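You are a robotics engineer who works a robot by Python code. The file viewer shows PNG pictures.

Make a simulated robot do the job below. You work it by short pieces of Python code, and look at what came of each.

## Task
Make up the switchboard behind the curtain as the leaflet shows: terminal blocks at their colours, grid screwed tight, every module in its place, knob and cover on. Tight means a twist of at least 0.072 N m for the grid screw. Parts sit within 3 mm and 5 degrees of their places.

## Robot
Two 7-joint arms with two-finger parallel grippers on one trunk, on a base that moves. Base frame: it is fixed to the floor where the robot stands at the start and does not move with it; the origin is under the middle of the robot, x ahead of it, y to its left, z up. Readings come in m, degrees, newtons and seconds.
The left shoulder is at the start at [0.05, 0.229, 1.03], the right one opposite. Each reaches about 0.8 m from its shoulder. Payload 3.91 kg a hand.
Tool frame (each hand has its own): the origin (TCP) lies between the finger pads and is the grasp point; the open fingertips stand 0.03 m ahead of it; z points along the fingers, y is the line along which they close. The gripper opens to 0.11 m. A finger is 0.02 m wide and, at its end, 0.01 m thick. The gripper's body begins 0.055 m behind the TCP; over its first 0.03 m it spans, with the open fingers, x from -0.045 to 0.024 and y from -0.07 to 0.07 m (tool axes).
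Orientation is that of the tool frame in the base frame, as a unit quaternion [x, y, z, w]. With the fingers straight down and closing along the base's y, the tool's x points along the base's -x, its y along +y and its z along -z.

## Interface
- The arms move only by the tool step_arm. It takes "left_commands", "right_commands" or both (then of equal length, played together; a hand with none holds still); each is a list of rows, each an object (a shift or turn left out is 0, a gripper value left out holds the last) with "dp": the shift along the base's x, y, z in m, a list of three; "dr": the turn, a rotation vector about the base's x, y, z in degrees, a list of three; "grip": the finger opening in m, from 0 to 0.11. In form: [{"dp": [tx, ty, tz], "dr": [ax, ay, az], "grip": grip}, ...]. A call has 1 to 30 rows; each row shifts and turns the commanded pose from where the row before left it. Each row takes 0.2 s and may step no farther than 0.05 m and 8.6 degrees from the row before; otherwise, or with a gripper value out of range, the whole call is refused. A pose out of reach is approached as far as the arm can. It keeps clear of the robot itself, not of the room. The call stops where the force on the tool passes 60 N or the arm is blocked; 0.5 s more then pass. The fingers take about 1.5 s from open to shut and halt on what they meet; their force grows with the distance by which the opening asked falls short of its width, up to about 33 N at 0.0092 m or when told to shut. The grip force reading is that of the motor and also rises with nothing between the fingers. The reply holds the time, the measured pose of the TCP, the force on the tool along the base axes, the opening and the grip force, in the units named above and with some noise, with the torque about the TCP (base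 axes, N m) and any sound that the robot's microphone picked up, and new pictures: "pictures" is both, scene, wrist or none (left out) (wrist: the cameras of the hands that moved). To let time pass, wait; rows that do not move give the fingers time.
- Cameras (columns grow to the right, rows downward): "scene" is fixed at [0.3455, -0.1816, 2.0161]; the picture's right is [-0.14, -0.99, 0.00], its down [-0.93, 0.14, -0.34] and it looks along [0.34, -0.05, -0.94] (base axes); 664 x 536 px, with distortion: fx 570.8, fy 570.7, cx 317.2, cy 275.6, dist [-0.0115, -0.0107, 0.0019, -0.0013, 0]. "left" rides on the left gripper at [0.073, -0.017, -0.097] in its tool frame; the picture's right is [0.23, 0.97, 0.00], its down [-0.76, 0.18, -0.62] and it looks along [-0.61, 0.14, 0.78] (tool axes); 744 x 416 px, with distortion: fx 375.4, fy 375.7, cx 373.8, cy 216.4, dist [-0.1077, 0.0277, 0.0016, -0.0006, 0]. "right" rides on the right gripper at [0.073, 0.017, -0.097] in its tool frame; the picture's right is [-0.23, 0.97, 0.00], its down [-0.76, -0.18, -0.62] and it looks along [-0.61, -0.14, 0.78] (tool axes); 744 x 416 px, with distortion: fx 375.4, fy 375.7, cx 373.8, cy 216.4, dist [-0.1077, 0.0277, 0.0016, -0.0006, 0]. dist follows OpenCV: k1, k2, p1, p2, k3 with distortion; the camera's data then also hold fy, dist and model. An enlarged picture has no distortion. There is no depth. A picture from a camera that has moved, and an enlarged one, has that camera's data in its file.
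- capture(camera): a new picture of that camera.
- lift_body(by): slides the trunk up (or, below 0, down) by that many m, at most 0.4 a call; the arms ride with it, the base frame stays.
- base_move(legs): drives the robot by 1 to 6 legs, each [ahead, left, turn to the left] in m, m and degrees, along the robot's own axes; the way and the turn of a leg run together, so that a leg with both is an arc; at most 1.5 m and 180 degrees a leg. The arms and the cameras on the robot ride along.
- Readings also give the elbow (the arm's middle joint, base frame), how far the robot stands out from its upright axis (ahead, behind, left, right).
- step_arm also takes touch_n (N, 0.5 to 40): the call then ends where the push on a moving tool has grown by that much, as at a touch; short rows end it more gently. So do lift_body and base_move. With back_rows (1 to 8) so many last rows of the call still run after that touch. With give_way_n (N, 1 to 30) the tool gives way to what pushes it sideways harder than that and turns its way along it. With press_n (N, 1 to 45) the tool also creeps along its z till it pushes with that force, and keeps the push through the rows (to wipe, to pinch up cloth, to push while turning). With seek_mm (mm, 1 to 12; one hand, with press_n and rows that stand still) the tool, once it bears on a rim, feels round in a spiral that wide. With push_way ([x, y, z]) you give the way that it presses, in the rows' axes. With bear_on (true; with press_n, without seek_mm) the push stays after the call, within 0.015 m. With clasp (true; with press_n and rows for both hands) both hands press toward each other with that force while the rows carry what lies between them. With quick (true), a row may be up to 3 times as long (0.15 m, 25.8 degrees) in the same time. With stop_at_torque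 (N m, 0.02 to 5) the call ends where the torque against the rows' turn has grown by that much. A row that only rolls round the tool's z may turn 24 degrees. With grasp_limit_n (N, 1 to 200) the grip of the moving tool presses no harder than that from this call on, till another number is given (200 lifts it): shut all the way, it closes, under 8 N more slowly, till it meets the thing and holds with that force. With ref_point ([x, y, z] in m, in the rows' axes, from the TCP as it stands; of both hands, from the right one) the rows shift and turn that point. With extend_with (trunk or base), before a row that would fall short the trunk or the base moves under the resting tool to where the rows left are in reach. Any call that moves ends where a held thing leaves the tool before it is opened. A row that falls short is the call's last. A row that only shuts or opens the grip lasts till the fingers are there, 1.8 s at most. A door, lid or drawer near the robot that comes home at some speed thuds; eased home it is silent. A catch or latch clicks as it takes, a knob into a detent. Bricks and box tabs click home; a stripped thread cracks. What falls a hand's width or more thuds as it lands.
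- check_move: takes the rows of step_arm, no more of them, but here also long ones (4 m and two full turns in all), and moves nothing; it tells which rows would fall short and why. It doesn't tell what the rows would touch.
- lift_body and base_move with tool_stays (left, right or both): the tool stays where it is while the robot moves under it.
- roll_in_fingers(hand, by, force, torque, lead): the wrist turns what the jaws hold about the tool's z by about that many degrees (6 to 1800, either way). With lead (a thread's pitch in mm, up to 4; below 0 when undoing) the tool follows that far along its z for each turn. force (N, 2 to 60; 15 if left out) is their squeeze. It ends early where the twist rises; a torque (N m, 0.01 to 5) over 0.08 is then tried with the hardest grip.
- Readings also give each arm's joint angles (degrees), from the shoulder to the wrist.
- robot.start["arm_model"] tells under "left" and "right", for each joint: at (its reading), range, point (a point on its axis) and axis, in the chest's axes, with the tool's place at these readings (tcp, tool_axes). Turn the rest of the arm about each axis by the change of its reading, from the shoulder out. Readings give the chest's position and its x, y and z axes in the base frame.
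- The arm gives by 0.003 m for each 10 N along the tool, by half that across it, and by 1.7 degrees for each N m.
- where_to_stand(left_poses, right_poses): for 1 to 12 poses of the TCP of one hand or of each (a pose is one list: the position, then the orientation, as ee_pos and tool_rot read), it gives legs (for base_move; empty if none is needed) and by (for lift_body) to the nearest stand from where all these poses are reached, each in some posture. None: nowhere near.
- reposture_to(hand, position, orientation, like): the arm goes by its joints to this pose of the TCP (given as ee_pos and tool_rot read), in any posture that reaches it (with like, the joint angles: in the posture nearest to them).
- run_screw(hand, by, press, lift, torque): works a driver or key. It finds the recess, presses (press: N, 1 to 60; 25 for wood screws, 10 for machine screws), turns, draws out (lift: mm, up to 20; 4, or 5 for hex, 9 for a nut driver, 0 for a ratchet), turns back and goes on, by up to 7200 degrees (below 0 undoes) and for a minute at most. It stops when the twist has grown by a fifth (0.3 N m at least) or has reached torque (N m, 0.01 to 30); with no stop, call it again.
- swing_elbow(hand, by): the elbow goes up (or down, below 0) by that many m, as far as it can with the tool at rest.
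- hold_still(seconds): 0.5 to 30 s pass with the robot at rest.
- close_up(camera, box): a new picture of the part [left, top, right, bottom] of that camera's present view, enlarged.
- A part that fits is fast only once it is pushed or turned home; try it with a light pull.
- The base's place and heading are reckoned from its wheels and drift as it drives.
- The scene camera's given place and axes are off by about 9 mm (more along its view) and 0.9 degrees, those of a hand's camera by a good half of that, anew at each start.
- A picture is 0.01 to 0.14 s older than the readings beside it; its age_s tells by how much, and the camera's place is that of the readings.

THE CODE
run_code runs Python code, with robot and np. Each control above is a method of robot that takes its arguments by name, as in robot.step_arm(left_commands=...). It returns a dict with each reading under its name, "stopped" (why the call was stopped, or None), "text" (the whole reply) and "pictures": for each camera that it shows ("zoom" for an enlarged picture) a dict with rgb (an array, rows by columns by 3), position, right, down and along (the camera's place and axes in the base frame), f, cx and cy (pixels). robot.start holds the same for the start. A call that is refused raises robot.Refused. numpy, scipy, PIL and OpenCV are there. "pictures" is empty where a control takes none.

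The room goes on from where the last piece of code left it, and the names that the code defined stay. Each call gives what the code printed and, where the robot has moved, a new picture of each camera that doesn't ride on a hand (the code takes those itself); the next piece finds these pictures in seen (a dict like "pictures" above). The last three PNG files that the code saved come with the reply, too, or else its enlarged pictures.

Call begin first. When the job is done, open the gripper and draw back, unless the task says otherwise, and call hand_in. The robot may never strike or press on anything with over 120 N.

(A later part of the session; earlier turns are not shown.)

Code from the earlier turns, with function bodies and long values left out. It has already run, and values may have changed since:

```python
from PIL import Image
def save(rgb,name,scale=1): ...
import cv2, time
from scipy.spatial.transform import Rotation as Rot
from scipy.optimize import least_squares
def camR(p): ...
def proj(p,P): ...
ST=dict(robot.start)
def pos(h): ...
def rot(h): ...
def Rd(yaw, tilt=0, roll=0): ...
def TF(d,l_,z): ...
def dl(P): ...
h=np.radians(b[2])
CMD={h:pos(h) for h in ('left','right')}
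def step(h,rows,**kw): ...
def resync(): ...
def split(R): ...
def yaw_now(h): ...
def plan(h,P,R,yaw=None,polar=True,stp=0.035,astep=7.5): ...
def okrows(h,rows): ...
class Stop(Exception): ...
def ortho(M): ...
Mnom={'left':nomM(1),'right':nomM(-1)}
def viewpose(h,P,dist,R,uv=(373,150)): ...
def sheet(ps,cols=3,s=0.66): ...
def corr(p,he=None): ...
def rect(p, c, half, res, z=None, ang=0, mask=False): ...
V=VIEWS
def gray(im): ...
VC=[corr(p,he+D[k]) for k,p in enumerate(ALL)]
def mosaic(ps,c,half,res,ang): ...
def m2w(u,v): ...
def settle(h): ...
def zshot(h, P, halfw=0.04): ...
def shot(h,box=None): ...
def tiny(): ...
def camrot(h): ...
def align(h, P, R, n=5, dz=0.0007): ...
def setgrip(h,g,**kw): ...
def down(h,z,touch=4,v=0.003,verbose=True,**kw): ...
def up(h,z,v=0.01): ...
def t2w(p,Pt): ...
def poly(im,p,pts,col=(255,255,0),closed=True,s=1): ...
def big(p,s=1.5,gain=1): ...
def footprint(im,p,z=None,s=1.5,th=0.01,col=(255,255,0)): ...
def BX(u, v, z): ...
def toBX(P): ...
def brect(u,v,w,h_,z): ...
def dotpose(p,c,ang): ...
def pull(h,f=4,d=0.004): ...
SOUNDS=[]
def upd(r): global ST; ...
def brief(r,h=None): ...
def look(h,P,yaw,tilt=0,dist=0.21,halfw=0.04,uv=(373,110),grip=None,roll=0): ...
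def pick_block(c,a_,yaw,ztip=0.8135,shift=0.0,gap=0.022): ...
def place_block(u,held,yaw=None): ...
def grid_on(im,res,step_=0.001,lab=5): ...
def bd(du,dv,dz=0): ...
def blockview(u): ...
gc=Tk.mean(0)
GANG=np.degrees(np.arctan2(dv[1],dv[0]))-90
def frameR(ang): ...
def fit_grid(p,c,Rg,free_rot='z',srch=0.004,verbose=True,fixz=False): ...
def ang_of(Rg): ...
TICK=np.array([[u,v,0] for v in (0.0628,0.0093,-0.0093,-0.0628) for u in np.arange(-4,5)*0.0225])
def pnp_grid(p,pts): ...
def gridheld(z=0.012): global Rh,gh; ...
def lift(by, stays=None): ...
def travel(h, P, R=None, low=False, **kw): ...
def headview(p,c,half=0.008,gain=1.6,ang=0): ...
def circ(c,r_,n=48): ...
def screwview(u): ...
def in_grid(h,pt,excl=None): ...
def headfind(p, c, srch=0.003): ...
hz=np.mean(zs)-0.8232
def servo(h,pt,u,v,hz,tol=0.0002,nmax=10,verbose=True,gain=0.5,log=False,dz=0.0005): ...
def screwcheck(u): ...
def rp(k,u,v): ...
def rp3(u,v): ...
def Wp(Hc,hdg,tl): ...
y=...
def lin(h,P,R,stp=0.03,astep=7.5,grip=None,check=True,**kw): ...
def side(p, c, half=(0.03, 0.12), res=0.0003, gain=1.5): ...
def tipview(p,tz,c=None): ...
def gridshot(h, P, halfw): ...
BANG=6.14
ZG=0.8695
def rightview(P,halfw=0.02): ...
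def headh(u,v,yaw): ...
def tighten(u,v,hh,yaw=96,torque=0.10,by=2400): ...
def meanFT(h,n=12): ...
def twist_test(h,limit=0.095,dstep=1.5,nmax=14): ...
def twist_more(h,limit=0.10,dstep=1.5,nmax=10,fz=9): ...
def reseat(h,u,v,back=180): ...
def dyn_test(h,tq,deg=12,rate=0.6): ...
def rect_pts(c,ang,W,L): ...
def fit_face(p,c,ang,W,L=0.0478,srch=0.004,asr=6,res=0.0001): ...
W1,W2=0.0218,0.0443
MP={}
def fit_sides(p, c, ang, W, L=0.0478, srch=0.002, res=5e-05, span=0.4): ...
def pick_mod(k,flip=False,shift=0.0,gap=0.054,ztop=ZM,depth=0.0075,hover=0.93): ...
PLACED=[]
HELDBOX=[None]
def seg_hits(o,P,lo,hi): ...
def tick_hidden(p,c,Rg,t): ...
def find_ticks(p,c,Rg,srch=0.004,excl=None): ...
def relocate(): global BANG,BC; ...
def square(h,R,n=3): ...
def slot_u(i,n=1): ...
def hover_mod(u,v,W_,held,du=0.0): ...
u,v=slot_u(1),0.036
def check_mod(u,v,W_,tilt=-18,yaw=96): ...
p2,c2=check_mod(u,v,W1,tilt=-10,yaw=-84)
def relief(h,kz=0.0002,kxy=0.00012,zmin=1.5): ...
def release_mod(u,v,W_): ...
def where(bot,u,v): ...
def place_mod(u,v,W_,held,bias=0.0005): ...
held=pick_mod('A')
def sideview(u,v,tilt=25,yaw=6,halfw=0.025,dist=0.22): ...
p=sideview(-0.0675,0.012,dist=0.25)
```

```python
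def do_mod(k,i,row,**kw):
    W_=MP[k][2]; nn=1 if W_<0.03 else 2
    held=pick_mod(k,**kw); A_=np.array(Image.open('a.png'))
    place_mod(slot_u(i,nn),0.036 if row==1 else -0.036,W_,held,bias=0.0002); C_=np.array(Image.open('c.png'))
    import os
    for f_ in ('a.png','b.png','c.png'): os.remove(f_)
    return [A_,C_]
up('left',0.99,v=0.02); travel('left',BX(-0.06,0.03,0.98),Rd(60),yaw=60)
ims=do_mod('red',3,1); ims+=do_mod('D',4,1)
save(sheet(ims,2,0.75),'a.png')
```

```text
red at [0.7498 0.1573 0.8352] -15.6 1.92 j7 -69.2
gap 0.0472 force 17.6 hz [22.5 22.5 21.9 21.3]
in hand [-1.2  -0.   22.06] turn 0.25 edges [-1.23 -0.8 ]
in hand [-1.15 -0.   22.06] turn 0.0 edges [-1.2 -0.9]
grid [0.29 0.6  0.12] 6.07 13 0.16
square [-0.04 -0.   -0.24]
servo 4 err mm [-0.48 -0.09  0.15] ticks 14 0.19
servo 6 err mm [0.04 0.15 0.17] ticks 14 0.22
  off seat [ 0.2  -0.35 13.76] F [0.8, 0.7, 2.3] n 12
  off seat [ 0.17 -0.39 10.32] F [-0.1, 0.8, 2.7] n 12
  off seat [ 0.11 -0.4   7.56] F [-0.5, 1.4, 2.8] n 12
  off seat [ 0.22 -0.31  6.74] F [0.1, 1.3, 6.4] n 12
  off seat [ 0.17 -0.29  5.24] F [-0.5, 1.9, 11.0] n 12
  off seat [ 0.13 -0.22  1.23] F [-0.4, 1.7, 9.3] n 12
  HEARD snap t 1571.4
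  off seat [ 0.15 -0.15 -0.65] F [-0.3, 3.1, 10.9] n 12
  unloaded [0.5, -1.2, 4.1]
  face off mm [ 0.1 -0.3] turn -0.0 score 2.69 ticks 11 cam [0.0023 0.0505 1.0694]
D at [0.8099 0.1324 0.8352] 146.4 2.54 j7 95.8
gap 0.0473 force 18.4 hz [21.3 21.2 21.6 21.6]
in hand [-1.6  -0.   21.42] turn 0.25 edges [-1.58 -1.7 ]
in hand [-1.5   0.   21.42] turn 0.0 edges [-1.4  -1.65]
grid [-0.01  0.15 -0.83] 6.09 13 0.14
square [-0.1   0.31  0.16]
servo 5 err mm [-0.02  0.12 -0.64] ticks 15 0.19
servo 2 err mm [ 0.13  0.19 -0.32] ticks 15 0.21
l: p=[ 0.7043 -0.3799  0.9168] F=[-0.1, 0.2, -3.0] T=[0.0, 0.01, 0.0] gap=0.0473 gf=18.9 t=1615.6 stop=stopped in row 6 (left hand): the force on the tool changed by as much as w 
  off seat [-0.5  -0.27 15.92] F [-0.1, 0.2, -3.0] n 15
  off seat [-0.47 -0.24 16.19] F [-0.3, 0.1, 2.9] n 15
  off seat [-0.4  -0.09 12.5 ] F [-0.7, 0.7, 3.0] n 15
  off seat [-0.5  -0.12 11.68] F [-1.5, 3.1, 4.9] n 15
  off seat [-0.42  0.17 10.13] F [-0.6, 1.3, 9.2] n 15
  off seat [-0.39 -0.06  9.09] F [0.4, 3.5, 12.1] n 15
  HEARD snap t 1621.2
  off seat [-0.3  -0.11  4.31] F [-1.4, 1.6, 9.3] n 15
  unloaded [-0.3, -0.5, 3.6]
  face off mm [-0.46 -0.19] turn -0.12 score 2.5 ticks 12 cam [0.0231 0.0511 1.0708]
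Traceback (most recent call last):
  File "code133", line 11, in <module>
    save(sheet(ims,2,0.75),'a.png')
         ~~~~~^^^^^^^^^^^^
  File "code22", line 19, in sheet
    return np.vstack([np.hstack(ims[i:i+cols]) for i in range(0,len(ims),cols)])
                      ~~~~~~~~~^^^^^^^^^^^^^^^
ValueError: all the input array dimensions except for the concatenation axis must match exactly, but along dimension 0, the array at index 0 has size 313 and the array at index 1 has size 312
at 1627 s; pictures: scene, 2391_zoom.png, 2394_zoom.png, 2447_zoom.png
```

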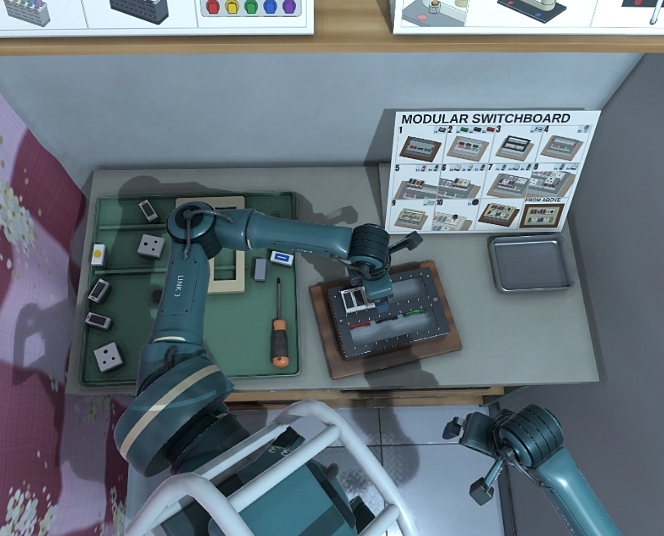

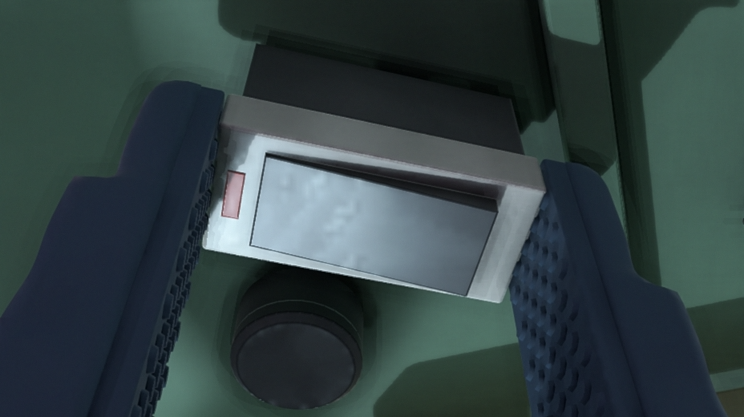

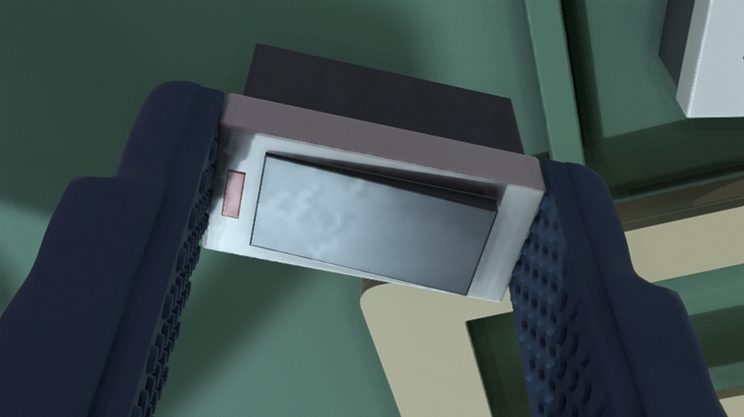

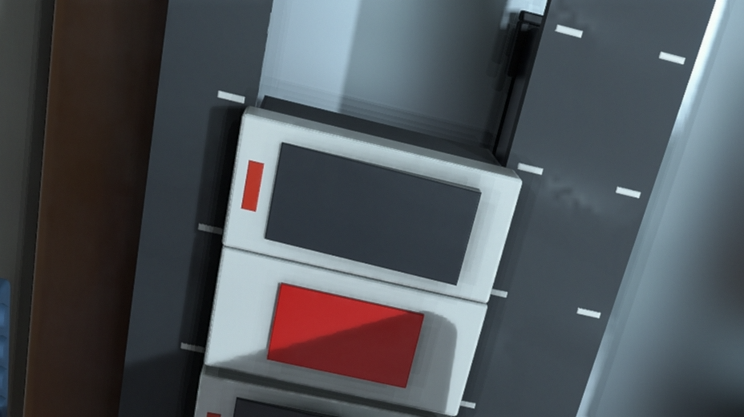

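```python
def sheet(ps,cols=3,s=0.66):
    ims=[np.asarray(p['rgb'] if isinstance(p,dict) else p).astype(np.uint8) for p in ps]; H_,W_=ims[0].shape[:2]
    ims=[cv2.resize(i,(int(W_*s),int(H_*s)),interpolation=cv2.INTER_AREA if s<1 else cv2.INTER_CUBIC) for i in ims]
    while len(ims)%cols: ims.append(ims[0]*0)
    return np.vstack([np.hstack(ims[i:i+cols]) for i in range(0,len(ims),cols)])
def where(bot,u,v):
    loc,f,q=in_grid('left',bot); e=(loc-[u,v,-0.0211])*1000; print('  ',e.round(1),ST['left_contact_force'],end=';'); return e
ims=do_mod('B',5,1); ims+=do_mod('yel',6,1)
save(sheet(ims,2,0.75),'a.png')
```

```text
B at [0.9859 0.1076 0.8352] 26.4 2.19 j7 -39.4
gap 0.0469 force 16.6 hz [22.8 22.6 22.4 22.8]
in hand [-0.55 -0.   22.64] turn 0.0 edges [-0.55 -0.25]
in hand [-0.25 -0.   22.65] turn 0.5 edges [-0.25 -0.22]
grid [0.61 0.24 0.  ] 6.17 14 0.09
square [ 0.09 -0.01  0.17]
servo 5 err mm [-0.63 -0.27 -0.85] ticks 16 0.19
servo 6 err mm [ 0.54 -0.02  0.05] ticks 16 0.16
   [ 0.4 -0.2 14.4] [-0.4, -0.1, 2.7];   [ 0.3 -0.3 11.1] [-0.5, -0.6, 3.0];   [0.3 0.2 7.8] [-0.4, -1.0, 3.0];   [0.4 0.4 7. ] [-1.1, -1.7, 5.8];   [0.3 0.4 5.6] [0.3, 0.9, 10.3];   [0.3 0.3 1.9] [-0.6, 1.7, 8.4];  HEARD snap t 1672.4
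   [ 0.3  0.3 -0.5] [-0.1, 0.8, 10.7];  unloaded [0.4, -2.7, 2.4]
  face off mm [0.  0.2] turn -0.0 score 2.72 ticks 14 cam [0.046  0.0498 1.0706]
yel at [0.8871 0.221  0.8352] -7.98 2.4 j7 -82.5
gap 0.0471 force 19.3 hz [22.7 22.8 22.5 21.9]
in hand [ 0.45 -0.   22.48] turn 0.25 edges [0.4  0.53]
in hand [ 1.95 -0.   22.48] turn 0.0 edges [2.55 1.95]
grid [ 1.02  0.11 -0.76] 6.18 15 0.15
square [ 0.21 -0.13 -0.14]
servo 4 err mm [-0.32  0.28  0.65] ticks 15 0.19
servo 6 err mm [-0.57 -0.01 -0.29] ticks 15 0.19
   [ 1.1 -0.1 13.6] [0.2, -6.8, 3.6];   [ 1.1 -0.1 11.5] [1.2, -4.6, 5.4];   [ 1.1 -0.3  9.9] [-0.5, -3.3, 7.9];   [ 1.2 -0.1  9.2] [0.8, -1.9, 11.0];  HEARD snap t 1724.3
   [1.4 0.  4.1] [-0.6, -2.7, 8.9];  unloaded [-0.1, -2.1, 3.9]
l: p=[ 0.7055 -0.403   0.9603] F=[-0.5, 0.2, -0.6] T=[-0.02, -0.04, 0.05] gap=0.0901 gf=0.2 t=1729.9 stop=None  err=7.0
  face off mm [-0.9 -0.2] turn -0.0 score 2.63 ticks 16 cam [0.0686 0.0495 1.0634]
at 1731 s; pictures: scene, a.png
```

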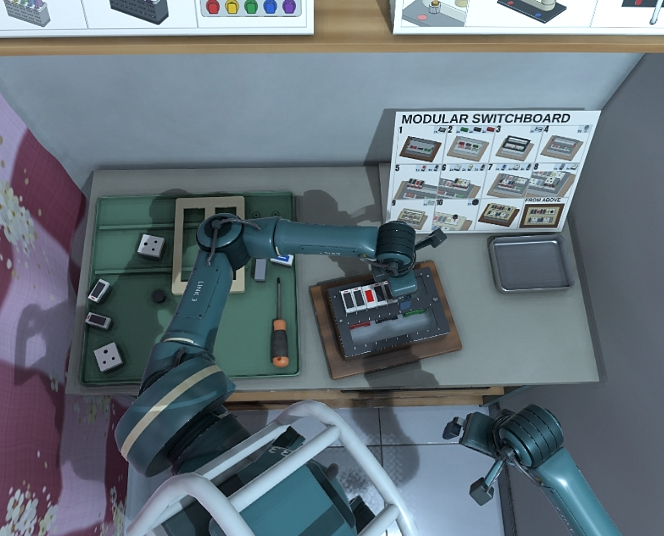

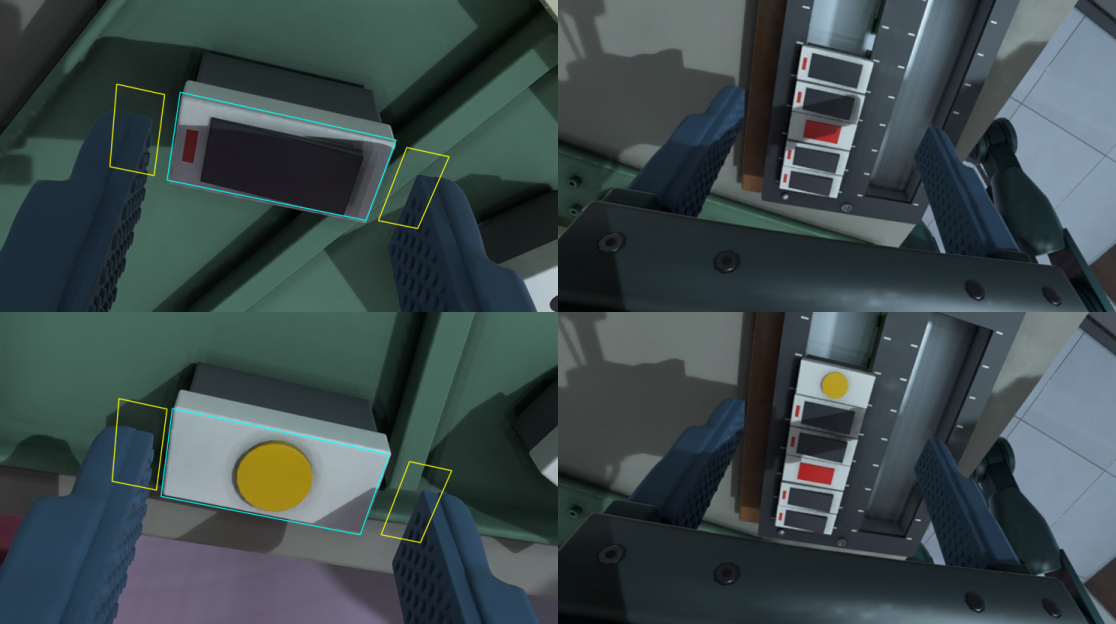

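```python
import inspect
_setgrip=setgrip
def setgrip(h,g,**kw):
    if kw.get('grasp_limit_n')==20: kw['grasp_limit_n']=GLIM
    return _setgrip(h,g,**kw)
GLIM=28
ims=do_mod('dim',7,1)
up('left',0.99,v=0.02)
p=sideview(0.0,0.012,dist=0.27,halfw=0.06); q=big(p,1.5,1.3)[::-1,::-1]
save(np.vstack([sheet(ims,2,0.75),cv2.resize(q,(1116,624))[120:520]]),'a.png')
```

```text
dim at [ 0.8899 -0.1629  0.8352] -56.19 2.56 j7 -76.3
gap 0.0471 force 25.7 hz [22.3 22.6 23.3 23.4]
in hand [-0.15 -0.   22.9 ] turn 0.0 edges [-0.15 -0.2 ]
in hand [-0.15 -0.   22.9 ] turn 0.0 edges [-0.15 -0.15]
grid [-0.35  0.19  0.61] 6.12 8 0.12
square [-0.07  0.04 -0.21]
servo 3 err mm [-0.28 -0.07 -0.33] ticks 9 0.16
servo 3 err mm [0.2  0.05 0.17] ticks 10 0.17
   [ 0.2  0.3 12.6] [0.5, 0.0, -1.0];   [-0.7  0.2  9.9] [0.6, 0.0, -0.4];   [-0.4 -0.5  5.8] [-0.4, 0.3, -1.2];   [ 0.4 -0.8  2.9] [-0.7, 0.8, 0.0];   [ 0.1 -0.6  0.4] [-0.3, 0.7, -0.2];  HEARD snap t 1769.0
   [ 0.3 -0.2  0.1] [-1.7, -0.6, 5.3];  unloaded [0.2, 0.3, 2.7]
  face off mm [-0.09 -0.26] turn 0.25 score 2.8 ticks 13 cam [0.1007 0.0498 1.0713]
at 1779 s; pictures: scene, a.png
```

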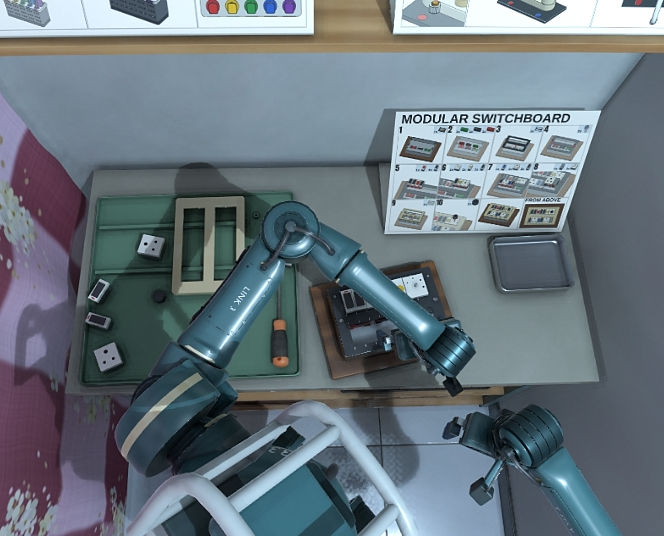

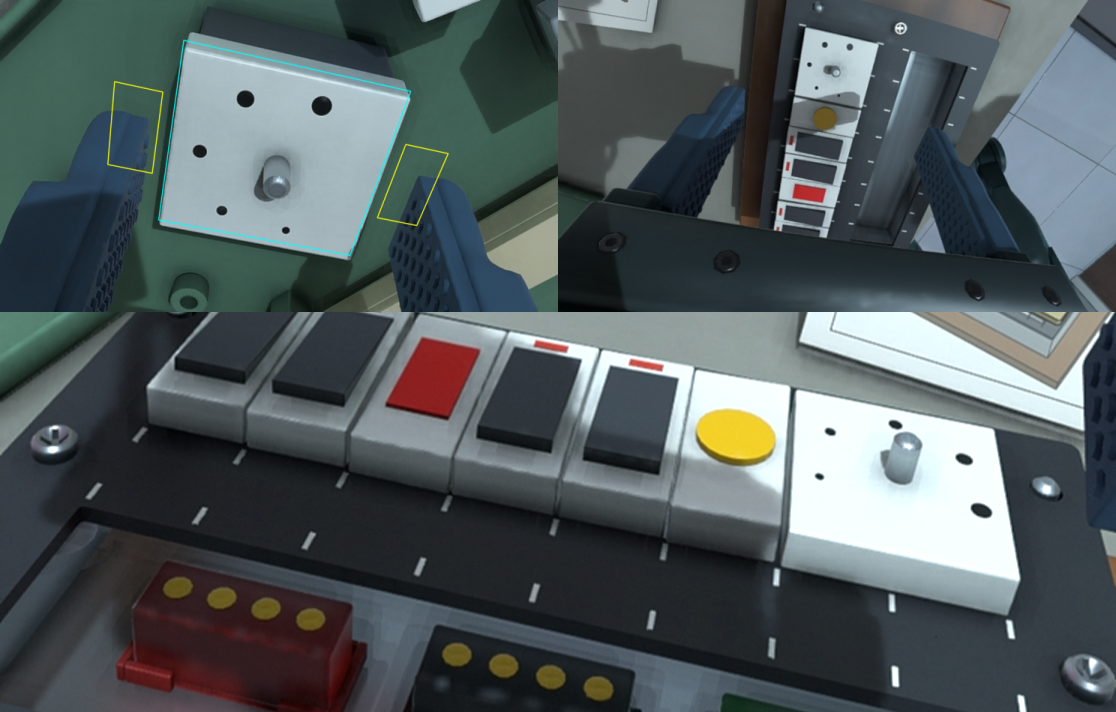

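```python
travel('left',BX(-0.03,0.03,0.99),Rd(60),yaw=60)
ims=do_mod('E',1,2); ims+=do_mod('S1',2,2)
save(sheet(ims,2,0.75),'a.png')
```

```text
E at [0.803  0.2193 0.8352] 148.06 2.51 j7 79.8
gap 0.0469 force 26.3 hz [22.5 22.6 22.5 22.5]
in hand [-1.05 -0.   22.52] turn -0.25 edges [-1.   -1.08]
in hand [-1.05 -0.   22.52] turn -0.25 edges [-1.03 -1.13]
grid [-0.51  0.18 -0.86] 6.22 4 0.25
square [-0.01 -0.13 -0.09]
servo 5 err mm [-0.21  0.66  0.19] ticks 5 0.32
servo 3 err mm [ 0.09  0.18 -0.44] ticks 5 0.29
l: p=[ 0.625  -0.3199  0.9151] F=[-0.4, 0.5, -0.7] T=[0.06, -0.01, 0.01] gap=0.0468 gf=26.6 t=1819.9 stop=stopped in row 6 (left hand): the force on the tool changed by as much as w 
   [-0.4  0.2 13.4] [-0.4, 0.5, -0.7];   [-0.3  0.1 12.8] [0.4, 2.6, 4.2];   [-0.4  0.1  8.6] [0.2, 0.8, 2.5];   [-0.4  0.1  6.9] [0.5, 1.8, 5.7];   [-0.4  0.1  5.6] [0.7, 1.5, 9.9];   [-0.3  0.   2.4] [0.6, 1.0, 9.2];  HEARD snap t 1825.6
   [-0.3 -0.1  0.2] [0.2, 0.3, 8.3];  unloaded [0.3, 0.0, 2.4]
Traceback (most recent call last):
  File "code133", line 5, in do_mod
    place_mod(slot_u(i,nn),0.036 if row==1 else -0.036,W_,held,bias=0.0002); C_=np.array(Image.open('c.png'))
    ~~~~~~~~~^^^^^^^^^^^^^^^^^^^^^^^^^^^^^^^^^^^^^^^^^^^^^^^^^^^^^^^^^^^^^^
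  File "code131", line 28, in place_mod
    p,c=check_mod(u,v,W_,tilt=-10)
        ~~~~~~~~~^^^^^^^^^^^^^^^^^
  File "code130", line 7, in check_mod
    p=gridshot('left',BX(u,v,ZG+0.0097),0.034); c,a_,s=fit_face(p,BX(u,v,ZG+0.0097),BANG,W_,srch=0.002,asr=2)
  File "code105", line 7, in gridshot
    p=zshot(h,P,halfw); dR=frameR(BANG)*f[1].inv()
                                        ~^^^
TypeError: 'NoneType' object is not subscriptable
at 1832 s; pictures: scene, a.png, b.png
```

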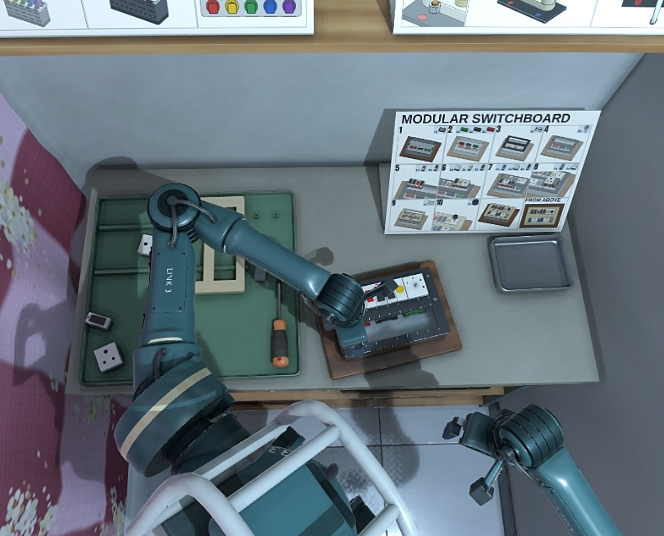

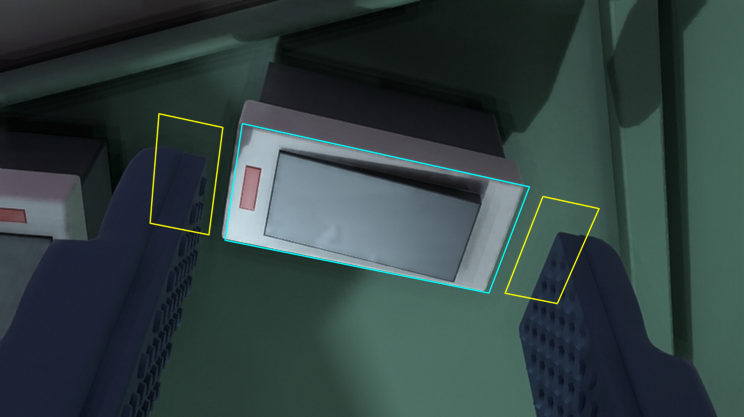

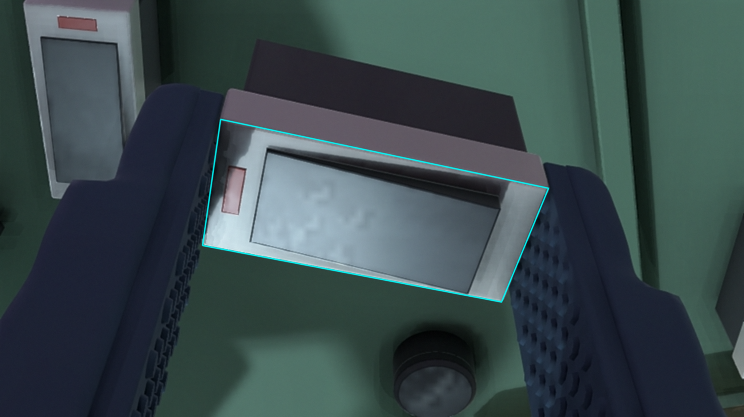

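```python
def tick_hidden2(p,c,Rg,t,s):
    return tick_hidden(p,c,Rg,t+[0,s*0.0022,0])
def find_ticks(p,c,Rg,srch=0.004,excl=None):
    g=gray(np.asarray(p['rgb'])); out=[]; res=0.0001; n_=int((srch+0.003)/res); H_,W_=g.shape
    U,W=np.meshgrid(np.arange(-n_,n_+1)*res,np.arange(-n_,n_+1)*res)
    T=np.zeros((81,61),np.float32); T[:41,25:36]=1; T[40]*=0.5; T[:,25]*=0.5; T[:,35]*=0.5; T=cv2.GaussianBlur(T,(0,0),4.0); T=T[15:61,12:49]   # end at row 25, middle at col 18
    for i,t in enumerate(TICK):
        s=np.sign(t[1])*(1 if abs(t[1])>0.03 else -1)
        if tick_hidden2(p,c,Rg,t,s): continue
        e=t+[0,s*0.00225,0]
        P=c+Rg.apply(np.c_[e[0]+U.ravel(),e[1]+s*W.ravel(),0*U.ravel()]); Q=(P-p['position'])@camR(p)
        if (Q[:,2]<0.02).any() or (np.hypot(Q[:,0],Q[:,1])>1.3*Q[:,2]).any(): continue
        uv=proj(p,P).reshape(U.shape+(2,)).astype(np.float32); m=uv[n_,n_]
        if not(6<m[0]<W_-6 and 6<m[1]<H_-6): continue
        I=cv2.remap(g,uv[...,0],uv[...,1],cv2.INTER_CUBIC,borderMode=cv2.BORDER_REPLICATE)
        C=cv2.matchTemplate(I,T,cv2.TM_CCOEFF_NORMED); j,k=np.unravel_index(C.argmax(),C.shape)
        if C[j,k]<0.8 or min(j,k)<1 or j>=C.shape[0]-1 or k>=C.shape[1]-1: continue
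        w=I[j:j+46,k:k+37]
        if w.max()-np.percentile(w,20)<15: continue
        dk=0.5*(C[j,k-1]-C[j,k+1])/(C[j,k-1]-2*C[j,k]+C[j,k+1]); dj=0.5*(C[j-1,k]-C[j+1,k])/(C[j-1,k]-2*C[j,k]+C[j+1,k])
        Pw=c+Rg.apply([t[0]+(k+dk+18-n_)*res,t[1]+s*(j+dj+25-n_)*res,0]); out.append((i,proj(p,Pw)[0]))
    return out
q=corr(shot('left')); f=fit_grid(q,BX(0,0,ZG),frameR(BANG),'z'); print(toBX(f[0])*1000,ang_of(f[1]))
PL_=PLACED[:]; PLACED.clear()
for j in (1,16):
    pp=dict(VC[j]); pp['gap']=0.11; pp['Rt']=Rot.from_matrix(ortho(camR(V[j]))@Mnom['left'].T); pp['tcpm']=V[j]['tcp']; f=fit_grid(pp,gc,frameR(GANG),'z'); print((f[0]-gc)*1000,ang_of(f[1])-GANG)
PLACED+=PL_; print(PLACED)
p,c=check_mod(slot_u(1),-0.036,W1,tilt=-10); save(p['rgb'],'a.png',0.8)
```

```text
ticks 8 rms px 0.189
[ -0.301    0.4421 869.4402] 6.2082380078046695
ticks 33 rms px 0.113
[ 0.299  -0.2666  0.5064] 0.014758019110615805
ticks 36 rms px 0.141
[0.2964 0.0678 0.3388] 0.0625311880497792
[(-0.07875, 0.036, 0.0218), (-0.056249999999999994, 0.036, 0.0218), (-0.03375, 0.036, 0.0218), (-0.011249999999999996, 0.036, 0.0218), (0.011249999999999996, 0.036, 0.0218), (0.03375, 0.036, 0.0218), (0.0675, 0.036, 0.0443), (-0.07875, -0.036, 0.0218)]
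  face off mm [-0.2 -0.1] turn -0.0 score 2.7 ticks 8 cam [-0.0441 -0.0208  1.0695]
at 1833 s; pictures: scene, a.png
```

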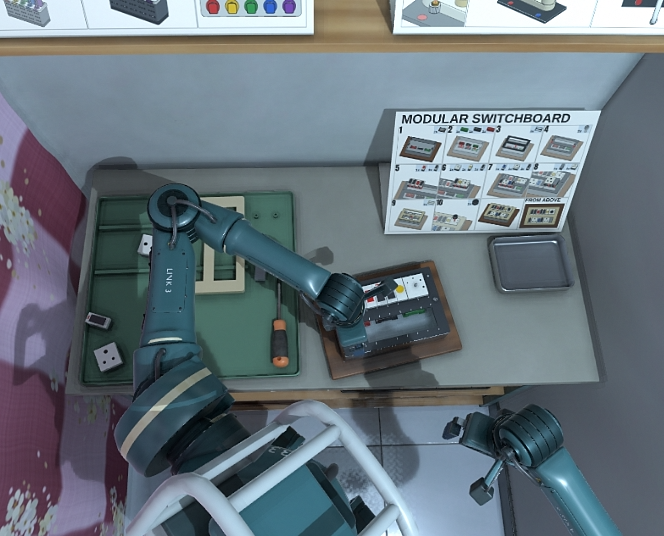

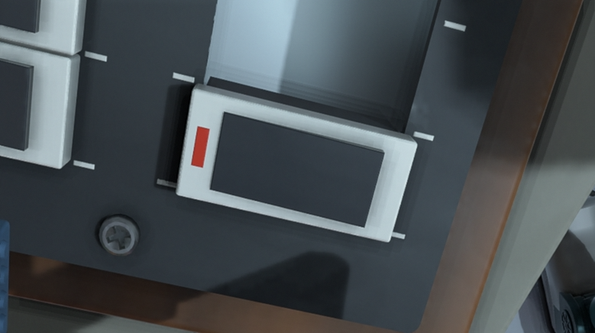

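```python
ims=do_mod('S1',2,2)
save(sheet(ims,2,0.75),'a.png')
```

```text
S1 at [0.8963 0.1041 0.8352] 71.13 2.24 j7 18.7
gap 0.047 force 26.6 hz [21.6 21.8 22.6 22.5]
in hand [ 0.1  -0.   22.12] turn 0.0 edges [ 0.1  -0.45]
in hand [ 0.15  0.   22.12] turn 0.0 edges [ 0.15 -0.45]
grid [ 0.79 -0.45 -0.  ] 6.21 5 0.13
square [-0.03 -0.07 -0.09]
servo 3 err mm [ 0.34 -0.21 -0.47] ticks 5 0.15
servo 2 err mm [-0.12 -0.19 -0.78] ticks 6 0.26
   [-0.4  0.4 13. ] [0.3, -0.6, -1.2];   [ 0.2 -0.7  9.8] [0.3, 1.1, 0.2];   [-0.2 -0.6  6.9] [0.0, 0.2, -0.2];   [-0.2 -0.7  3.8] [0.0, -0.5, -0.7];   [-0.2 -0.7  0.8] [0.1, -0.2, 0.3];  HEARD snap t 1871.4
   [ 0.5 -0.1  0.5] [-0.7, 0.5, 4.6];  unloaded [0.1, -0.4, 2.1]
  face off mm [-0.05 -0.1 ] turn -0.02 score 2.71 ticks 11 cam [-0.0115 -0.0235  1.0684]
at 1877 s; pictures: scene, a.png
```

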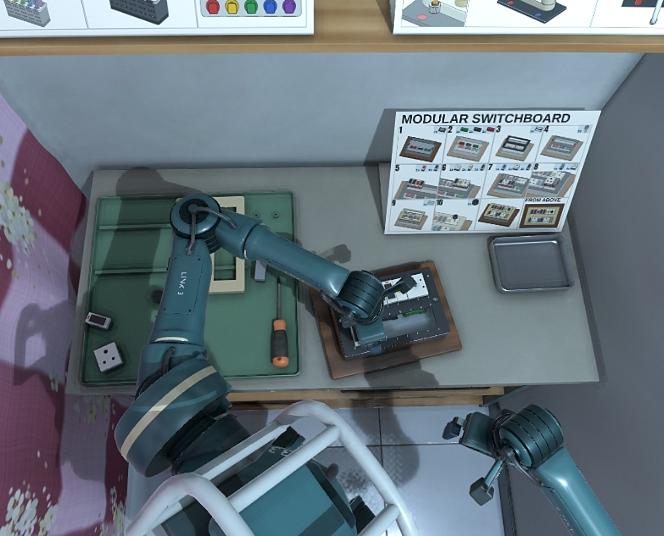

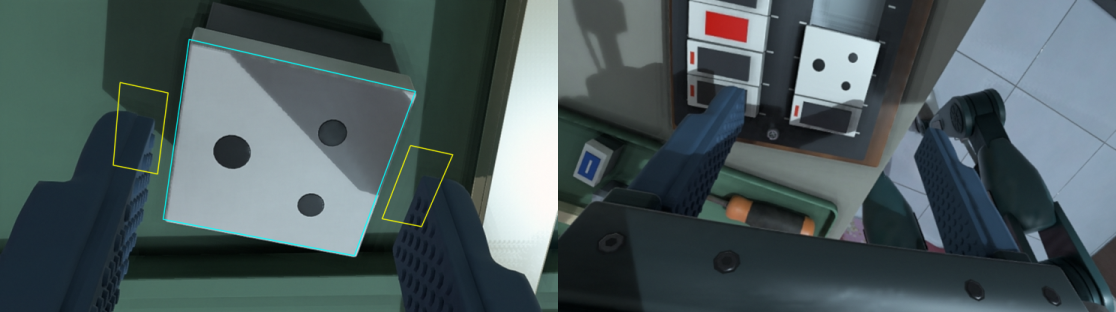

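```python
ims=do_mod('usb',4,2,shift=-0.0015); ims+=do_mod('F',5,2)
save(sheet(ims,2,0.75),'a.png')
```

```text
usb at [ 0.8294 -0.1844  0.8352] -110.77 2.6 j7 -117.4
gap 0.047 force 25.5 hz [21.7 22.2 22.4 21.2]
in hand [ 2.25 -0.   21.89] turn 0.0 edges [0.7  0.85]
in hand [ 2.3  -0.   21.89] turn 0.0 edges [0.75 0.85]
grid [ 0.07  1.03 -0.58] 6.23 6 0.21
square [ 0.03 -0.13 -0.14]
servo 3 err mm [ 0.11  0.16 -0.34] ticks 6 0.21
servo 6 err mm [0.03 0.44 0.6 ] ticks 8 0.21
   [ 0.4 -0.3 14.1] [0.1, 0.0, 3.7];   [ 0.5 -0.5 10.7] [-0.2, 0.0, 2.5];   [ 0.4 -0.5  8.9] [0.6, 0.8, 6.1];   [ 0.4 -0.5  8.7] [-1.6, 1.2, 11.1];   [ 0.5 -0.4  8.4] [-1.9, 2.2, 16.0];   [ 0.7 -0.6  3.6] [0.0, 1.1, 10.9];  HEARD snap t 1919.1
   [ 0.7 -0.5  0.9] [-0.1, 0.1, 12.4];  unloaded [-0.5, -3.2, 2.1]
  face off mm [-0.  -0.6] turn 0.0 score 2.82 ticks 14 cam [ 0.0222 -0.0219  1.0695]
F at [0.7337 0.22   0.8352] 65.65 1.69 j7 -3.5
gap 0.0469 force 25.7 hz [22.6 22.3 21.3 21.3]
in hand [ 1.95 -0.   21.83] turn 0.0 edges [1.95 1.35]
in hand [ 1.95 -0.   21.83] turn 0.0 edges [1.95 1.4 ]
Traceback (most recent call last):
  File "code131", line 13, in place_mod
    bot=hover_mod(u,v,W_,held+[bias,0,0])
  File "code127", line 36, in hover_mod
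    travel('left',T+[0,0,0.965],R,yaw=96,stp=0.03); settle('left'); relocate(); R=Rd(BANG+90)
    ~~~~~~^^^^^^^^^^^^^^^^^^^^^^^^^^^^^^^^^^^^^^^^
  File "code69", line 15, in travel
    return _travel(h,P,R,**kw)
  File "code19", line 53, in travel
    if not ok: raise Stop('unreachable: '+t)
               ^^^^^^^^^^^^^^^^^^^^^^^^^^^^^
Stop: unreachable: left hand would fall short: row 1, 2, 3, 4, 5, 6, 7, 8, 9, 10, 11, 12, 13, 14, 15, 21, 22, 23, 24, 25, 26, 27, 28, 29 (row 1: joint 2 at its end (1 is at the shoulder); short by 0.02 m and 2.0 degrees; another posture of the arm reaches the last pose; with extend_with the robot looks for a place from which the rows are in reach)
at 1948 s; pictures: scene, a.png, b.png
```

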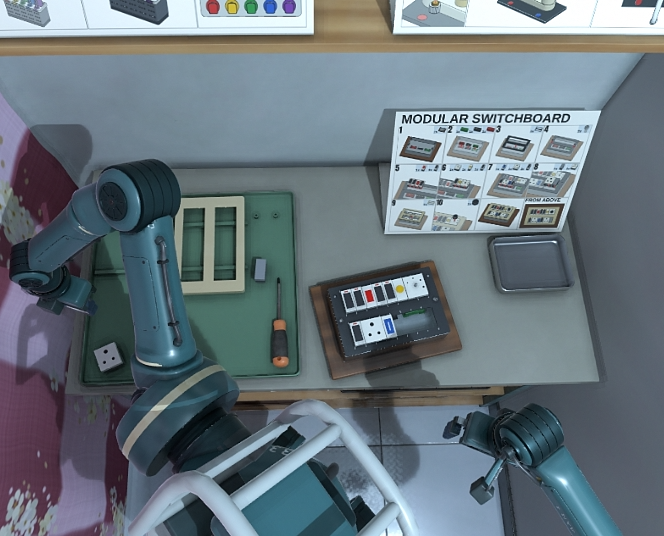

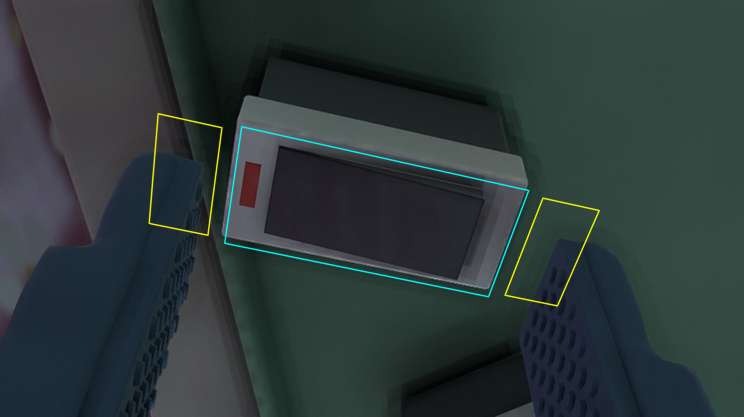

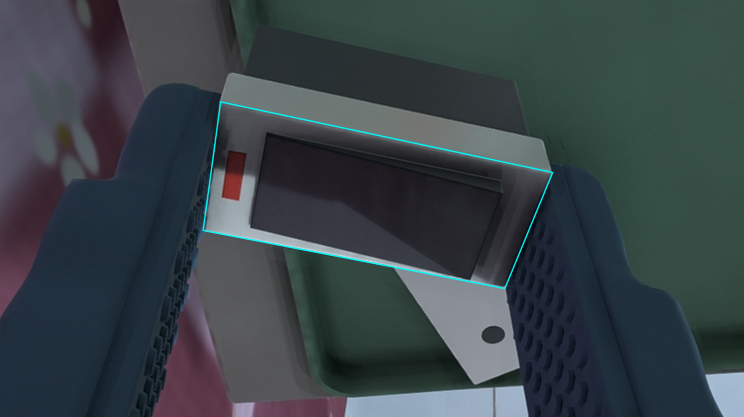

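```python
print(ST['left_joint angles'],dl(ST['left_elbow']),dl(pos('left')),ST['chest position'],yaw_now('left'))
for P,yaw in [(TF(0.8,0.3,0.965),156),(TF(0.9,0.25,0.965),156),(TF(0.85,0.1,0.965),140),(TF(0.75,0.15,0.965),150),(TF(0.7,0.31,1.0),156)]:
    print(dl(P),okrows('left',plan('left',P,Rd(yaw),yaw,polar=False))[1][:170])
```

```text
[-38.5, 146.8, -91.8, 121.5, 61.5, 45.9, -116.0] [0.7168 0.0832 1.3551] [0.7024 0.3078 0.9648] [0.2673, -0.0943, 1.1601] 155.29034616841648
[0.8   0.3   0.965] left hand would fall short: row 1 (row 1: joint 2 at its end (1 is at the shoulder); short by 0.018 m and 0.0 degrees; another posture of the arm reaches the last pose; w
[0.9   0.25  0.965] left hand would fall short: row 1, 2 (row 1: joint 2 at its end (1 is at the shoulder); short by 0.024 m and 0.0 degrees; another posture of the arm reaches the last pose
[0.85  0.1   0.965] left hand would fall short: row 1, 2, 3, 4, 5, 6, 7, 8 (row 1: joint 2 at its end (1 is at the shoulder); short by 0.031 m and 2.0 degrees; another posture of the arm rea
[0.75  0.15  0.965] left hand would fall short: row 1, 2, 3, 4, 5 (row 1: joint 2 at its end (1 is at the shoulder); short by 0.032 m and 1.0 degrees; another posture of the arm reaches the 
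[0.7  0.31 1.  ] left hand would fall short: row 2 (row 2: joint 1, 2 at its end (1 is at the shoulder); short by 0.018 m and 0.0 degrees; another posture of the arm reaches the last pose
at 1948 s; pictures: scene
```

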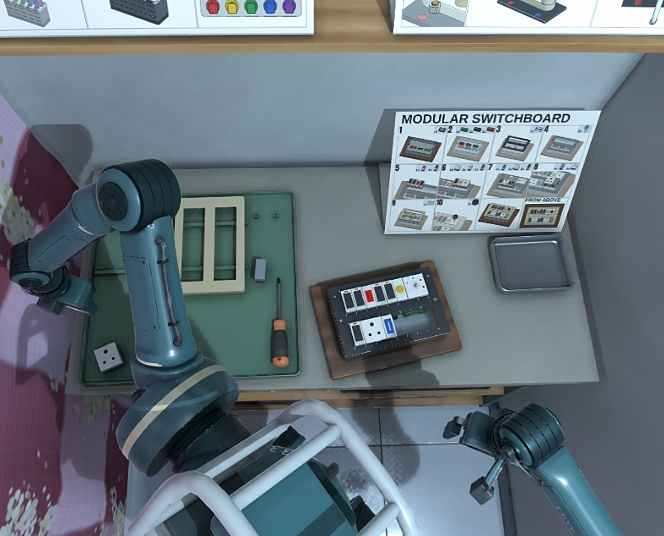

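```python
AM=robot.start['arm_model']
def fk(h,q,all_=False):
    m=AM[h]; Rr=Rot.identity(); t=np.zeros(3); pts=[]
    for i in range(7):
        a=np.array(m['axis'][i],float); a/=np.linalg.norm(a); c=np.array(m['point'][i],float); pts.append(Rr.apply(c)+t)
        Ri=Rot.from_rotvec(a*np.radians(q[i]-m['at'][i])); t=t+Rr.apply(c-Ri.apply(c)); Rr=Rr*Ri
    C=Rot.from_matrix(ortho(np.array(ST['chest axes']).T)); o=np.array(ST['chest position'])
    P=o+C.apply(Rr.apply(m['tcp'])+t); R=C*Rr*Rot.from_matrix(ortho(np.array(m['tool_axes']).T))
    return (P,R,o+C.apply(np.array(pts))) if all_ else (P,R)
q0=np.array(ST['left_joint angles']); P,R=fk('left',q0); print(P,pos('left'),np.degrees((R*rot('left').inv()).magnitude()))
LIM=np.array(AM['left']['range'])
def ik(h,P,R,q,w=0.002):
    lim=np.array(AM[h]['range']); q=np.clip(np.array(q,float),lim[:,0]+2.01,lim[:,1]-2.01)
    def rs(x): p,r_=fk(h,x); return np.r_[(p-P)*1000,(r_*R.inv()).as_rotvec(degrees=True)*3,(x-q)*w*10]
    s=least_squares(rs,q,bounds=(lim[:,0]+2,lim[:,1]-2)); return s.x,np.linalg.norm(s.fun[:6])
for Pt,yaw in [(TF(0.80,0.25,1.0),150),(TF(0.75,0.28,1.0),155),(TF(0.85,0.2,1.0),150)]:
    for like in ([85,125,-88,110,-90,75,0],[50,130,-70,110,-60,80,0]):
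        q1,e=ik('left',Pt,Rd(yaw),like); print(dl(Pt),q1.round(0),round(e,2))
        tr=[fk('left',q0+(q1-q0)*t,True) for t in np.linspace(0,1,9)]
        print('  tcp',np.array([dl(x[0]) for x in tr]).round(2).tolist()); print('  tilt',[int(np.degrees(np.arccos(-x[1].apply([0,0,1])[2]))) for x in tr],'elbow',np.array([dl(x[2][3]) for x in tr[::2]]).round(2).tolist())
```

```text
[0.7336 0.2217 0.9645] [0.7347 0.2199 0.9648] 0.18891887100534163
[0.8  0.25 1.  ] [ 81. 131. -82. 112. -84.  89.   4.] 0.0
  tcp [[0.7, 0.31, 0.96], [0.7, 0.25, 0.96], [0.69, 0.21, 0.97], [0.67, 0.19, 0.98], [0.67, 0.18, 0.98], [0.68, 0.19, 0.98], [0.7, 0.21, 0.98], [0.75, 0.23, 0.98], [0.8, 0.25, 1.0]]
  tilt [0, 17, 31, 40, 43, 39, 30, 16, 0] elbow [[0.72, 0.08, 1.35], [0.65, 0.18, 1.39], [0.58, 0.27, 1.37], [0.53, 0.34, 1.29], [0.52, 0.37, 1.19]]
[0.8  0.25 1.  ] [ 52. 135. -75. 112. -70.  69.  -1.] 0.0
  tcp [[0.7, 0.31, 0.96], [0.7, 0.26, 0.96], [0.69, 0.23, 0.96], [0.69, 0.21, 0.96], [0.69, 0.2, 0.97], [0.7, 0.21, 0.97], [0.72, 0.22, 0.97], [0.76, 0.23, 0.98], [0.8, 0.25, 1.0]]
  tilt [0, 13, 23, 30, 33, 30, 23, 13, 0] elbow [[0.72, 0.08, 1.35], [0.66, 0.16, 1.39], [0.61, 0.23, 1.39], [0.56, 0.29, 1.35], [0.53, 0.34, 1.29]]
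[0.75 0.28 1.  ] [ 80. 142. -83. 117. -83.  87.   3.] 0.0
  tcp [[0.7, 0.31, 0.96], [0.7, 0.25, 0.96], [0.68, 0.21, 0.98], [0.67, 0.19, 0.99], [0.66, 0.19, 1.0], [0.66, 0.2, 1.0], [0.68, 0.22, 0.99], [0.71, 0.25, 0.99], [0.75, 0.28, 1.0]]
  tilt [0, 16, 30, 38, 40, 37, 27, 15, 0] elbow [[0.72, 0.08, 1.35], [0.64, 0.17, 1.4], [0.56, 0.26, 1.38], [0.49, 0.33, 1.31], [0.46, 0.37, 1.2]]
[0.75 0.28 1.  ] [ 56. 145. -81. 117. -70.  68.  -1.] 0.01
  tcp [[0.7, 0.31, 0.96], [0.7, 0.27, 0.96], [0.69, 0.23, 0.97], [0.68, 0.22, 0.98], [0.67, 0.21, 0.98], [0.68, 0.22, 0.99], [0.69, 0.23, 0.99], [0.72, 0.26, 0.99], [0.75, 0.28, 1.0]]
  tilt [0, 12, 22, 28, 30, 28, 21, 12, 0] elbow [[0.72, 0.08, 1.35], [0.65, 0.15, 1.4], [0.59, 0.22, 1.4], [0.52, 0.29, 1.37], [0.48, 0.34, 1.3]]
[0.85 0.2  1.  ] [ 82. 118. -80. 106. -86.  91.  11.] 0.0
  tcp [[0.7, 0.31, 0.96], [0.69, 0.25, 0.95], [0.68, 0.21, 0.95], [0.67, 0.18, 0.96], [0.67, 0.17, 0.96], [0.69, 0.17, 0.96], [0.73, 0.18, 0.95], [0.78, 0.19, 0.97], [0.85, 0.2, 1.0]]
  tilt [0, 18, 34, 44, 47, 43, 33, 17, 0] elbow [[0.72, 0.08, 1.35], [0.65, 0.19, 1.38], [0.6, 0.28, 1.34], [0.58, 0.34, 1.26], [0.59, 0.35, 1.18]]
[0.85 0.2  1.  ] [ 47. 123. -65. 106. -71.  73.   7.] 0.0
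  tcp [[0.7, 0.31, 0.96], [0.7, 0.26, 0.95], [0.69, 0.22, 0.95], [0.69, 0.2, 0.95], [0.7, 0.18, 0.95], [0.71, 0.18, 0.95], [0.75, 0.19, 0.96], [0.79, 0.19, 0.97], [0.85, 0.2, 1.0]]
  tilt [0, 14, 26, 34, 37, 34, 26, 14, 0] elbow [[0.72, 0.08, 1.35], [0.67, 0.16, 1.38], [0.63, 0.23, 1.37], [0.6, 0.29, 1.33], [0.59, 0.33, 1.27]]
at 1948 s; pictures: none, as the robot has not moved
```

```python
r=upd(robot.reposture_to(hand='left',position=TF(0.80,0.25,1.0).tolist(),orientation=Rd(150).as_quat().tolist(),like=[81,131,-82,112,-84,89,4])); resync(); print(brief(r,'left'),ST['left_joint angles'])
settle('left')
hz=0.02183; p=zshot('left',pos('left')-[0,0,hz],0.03); y=split(p['Rt'])[0]; c1,a1,e=fit_sides(p,t2w(p,[0.0015,0,hz]),y-90,W1); h=p['Rt'].inv().apply(c1-p['tcpm']); print(h*1000,e)
held=np.array([0.0015+np.mean(e)*1e-3,0,hz]); print(held)
place_mod(slot_u(5),-0.036,W1,held,bias=0.0002)
```

```text
Traceback (most recent call last):
  File "code142", line 2, in <module>
    r=upd(robot.reposture_to(hand='left',position=TF(0.80,0.25,1.0).tolist(),orientation=Rd(150).as_quat().tolist(),like=[81,131,-82,112,-84,89,4])); resync(); print(brief(r,'left'),ST['left_joint angles'])
          ~~~~~~~~~~~~~~~~~~^^^^^^^^^^^^^^^^^^^^^^^^^^^^^^^^^^^^^^^^^^^^^^^^^^^^^^^^^^^^^^^^^^^^^^^^^^^^^^^^^^^^^^^^^^^^^^^^^^^^^^^^^^^^^^^^^^^^^^^
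Refused: it found no way there; nothing moved
at 1948 s; pictures: scene
```

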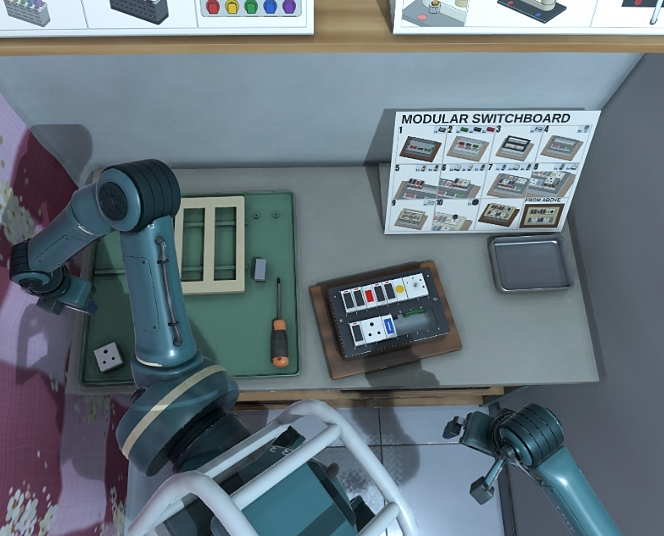

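```python
q1=np.array([81,131,-82,112,-84,89,4.]); P0=pos('left'); P1=TF(0.80,0.22,0.98); path=[]
for t in np.linspace(0,1,7)[1:]:
    Pt=P0+(P1-P0)*min(1,t*1.5); q,e=ik('left',Pt,Rd(155),q0+(q1-q0)*t); path.append((Pt,q)); print(dl(Pt),q.round(0),round(e,2),dl(fk('left',q,True)[2][3]))
for Pt,q in path[:1]:
    try:
        r=upd(robot.reposture_to(hand='left',position=Pt.tolist(),orientation=Rd(155).as_quat().tolist(),like=q.tolist())); resync(); print(brief(r,'left'),ST['left_joint angles'])
    except robot.Refused as e: print('refused',e)
```

```text
[0.7268 0.2858 0.9686] [ 79. 145. -90. 120. -85.  81.   2.] 3.26 [0.4471 0.3696 1.2063]
[0.7512 0.2639 0.9724] [ 24. 145. -81. 120. -48.  40. -13.] 0.1 [0.548  0.2666 1.3838]
[0.7756 0.2419 0.9762] [ 10. 145. -74. 118. -34.  36. -20.] 0.03 [0.5876 0.2256 1.4002]
[0.8  0.22 0.98] [ 22. 139. -68. 115. -52.  46.  -1.] 0.02 [0.5792 0.2698 1.3679]
[0.8  0.22 0.98] [ 58. 130. -76. 115. -76.  71.  13.] 0.01 [0.5447 0.3481 1.2639]
[0.8  0.22 0.98] [ 81. 128. -85. 115. -86.  86.  15.] 0.0 [0.5381 0.3664 1.1902]
refused it found no way there; nothing moved
at 1948 s; pictures: scene
```

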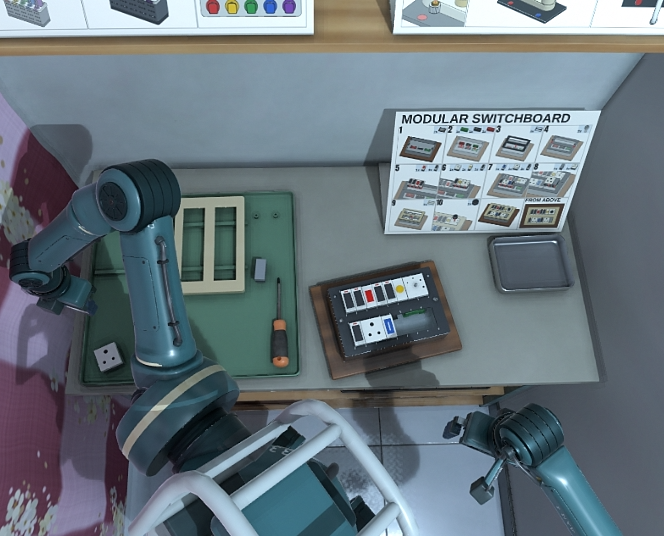

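```python
import inspect
tiny()
```

```text
at 1948 s; pictures: a.png
```

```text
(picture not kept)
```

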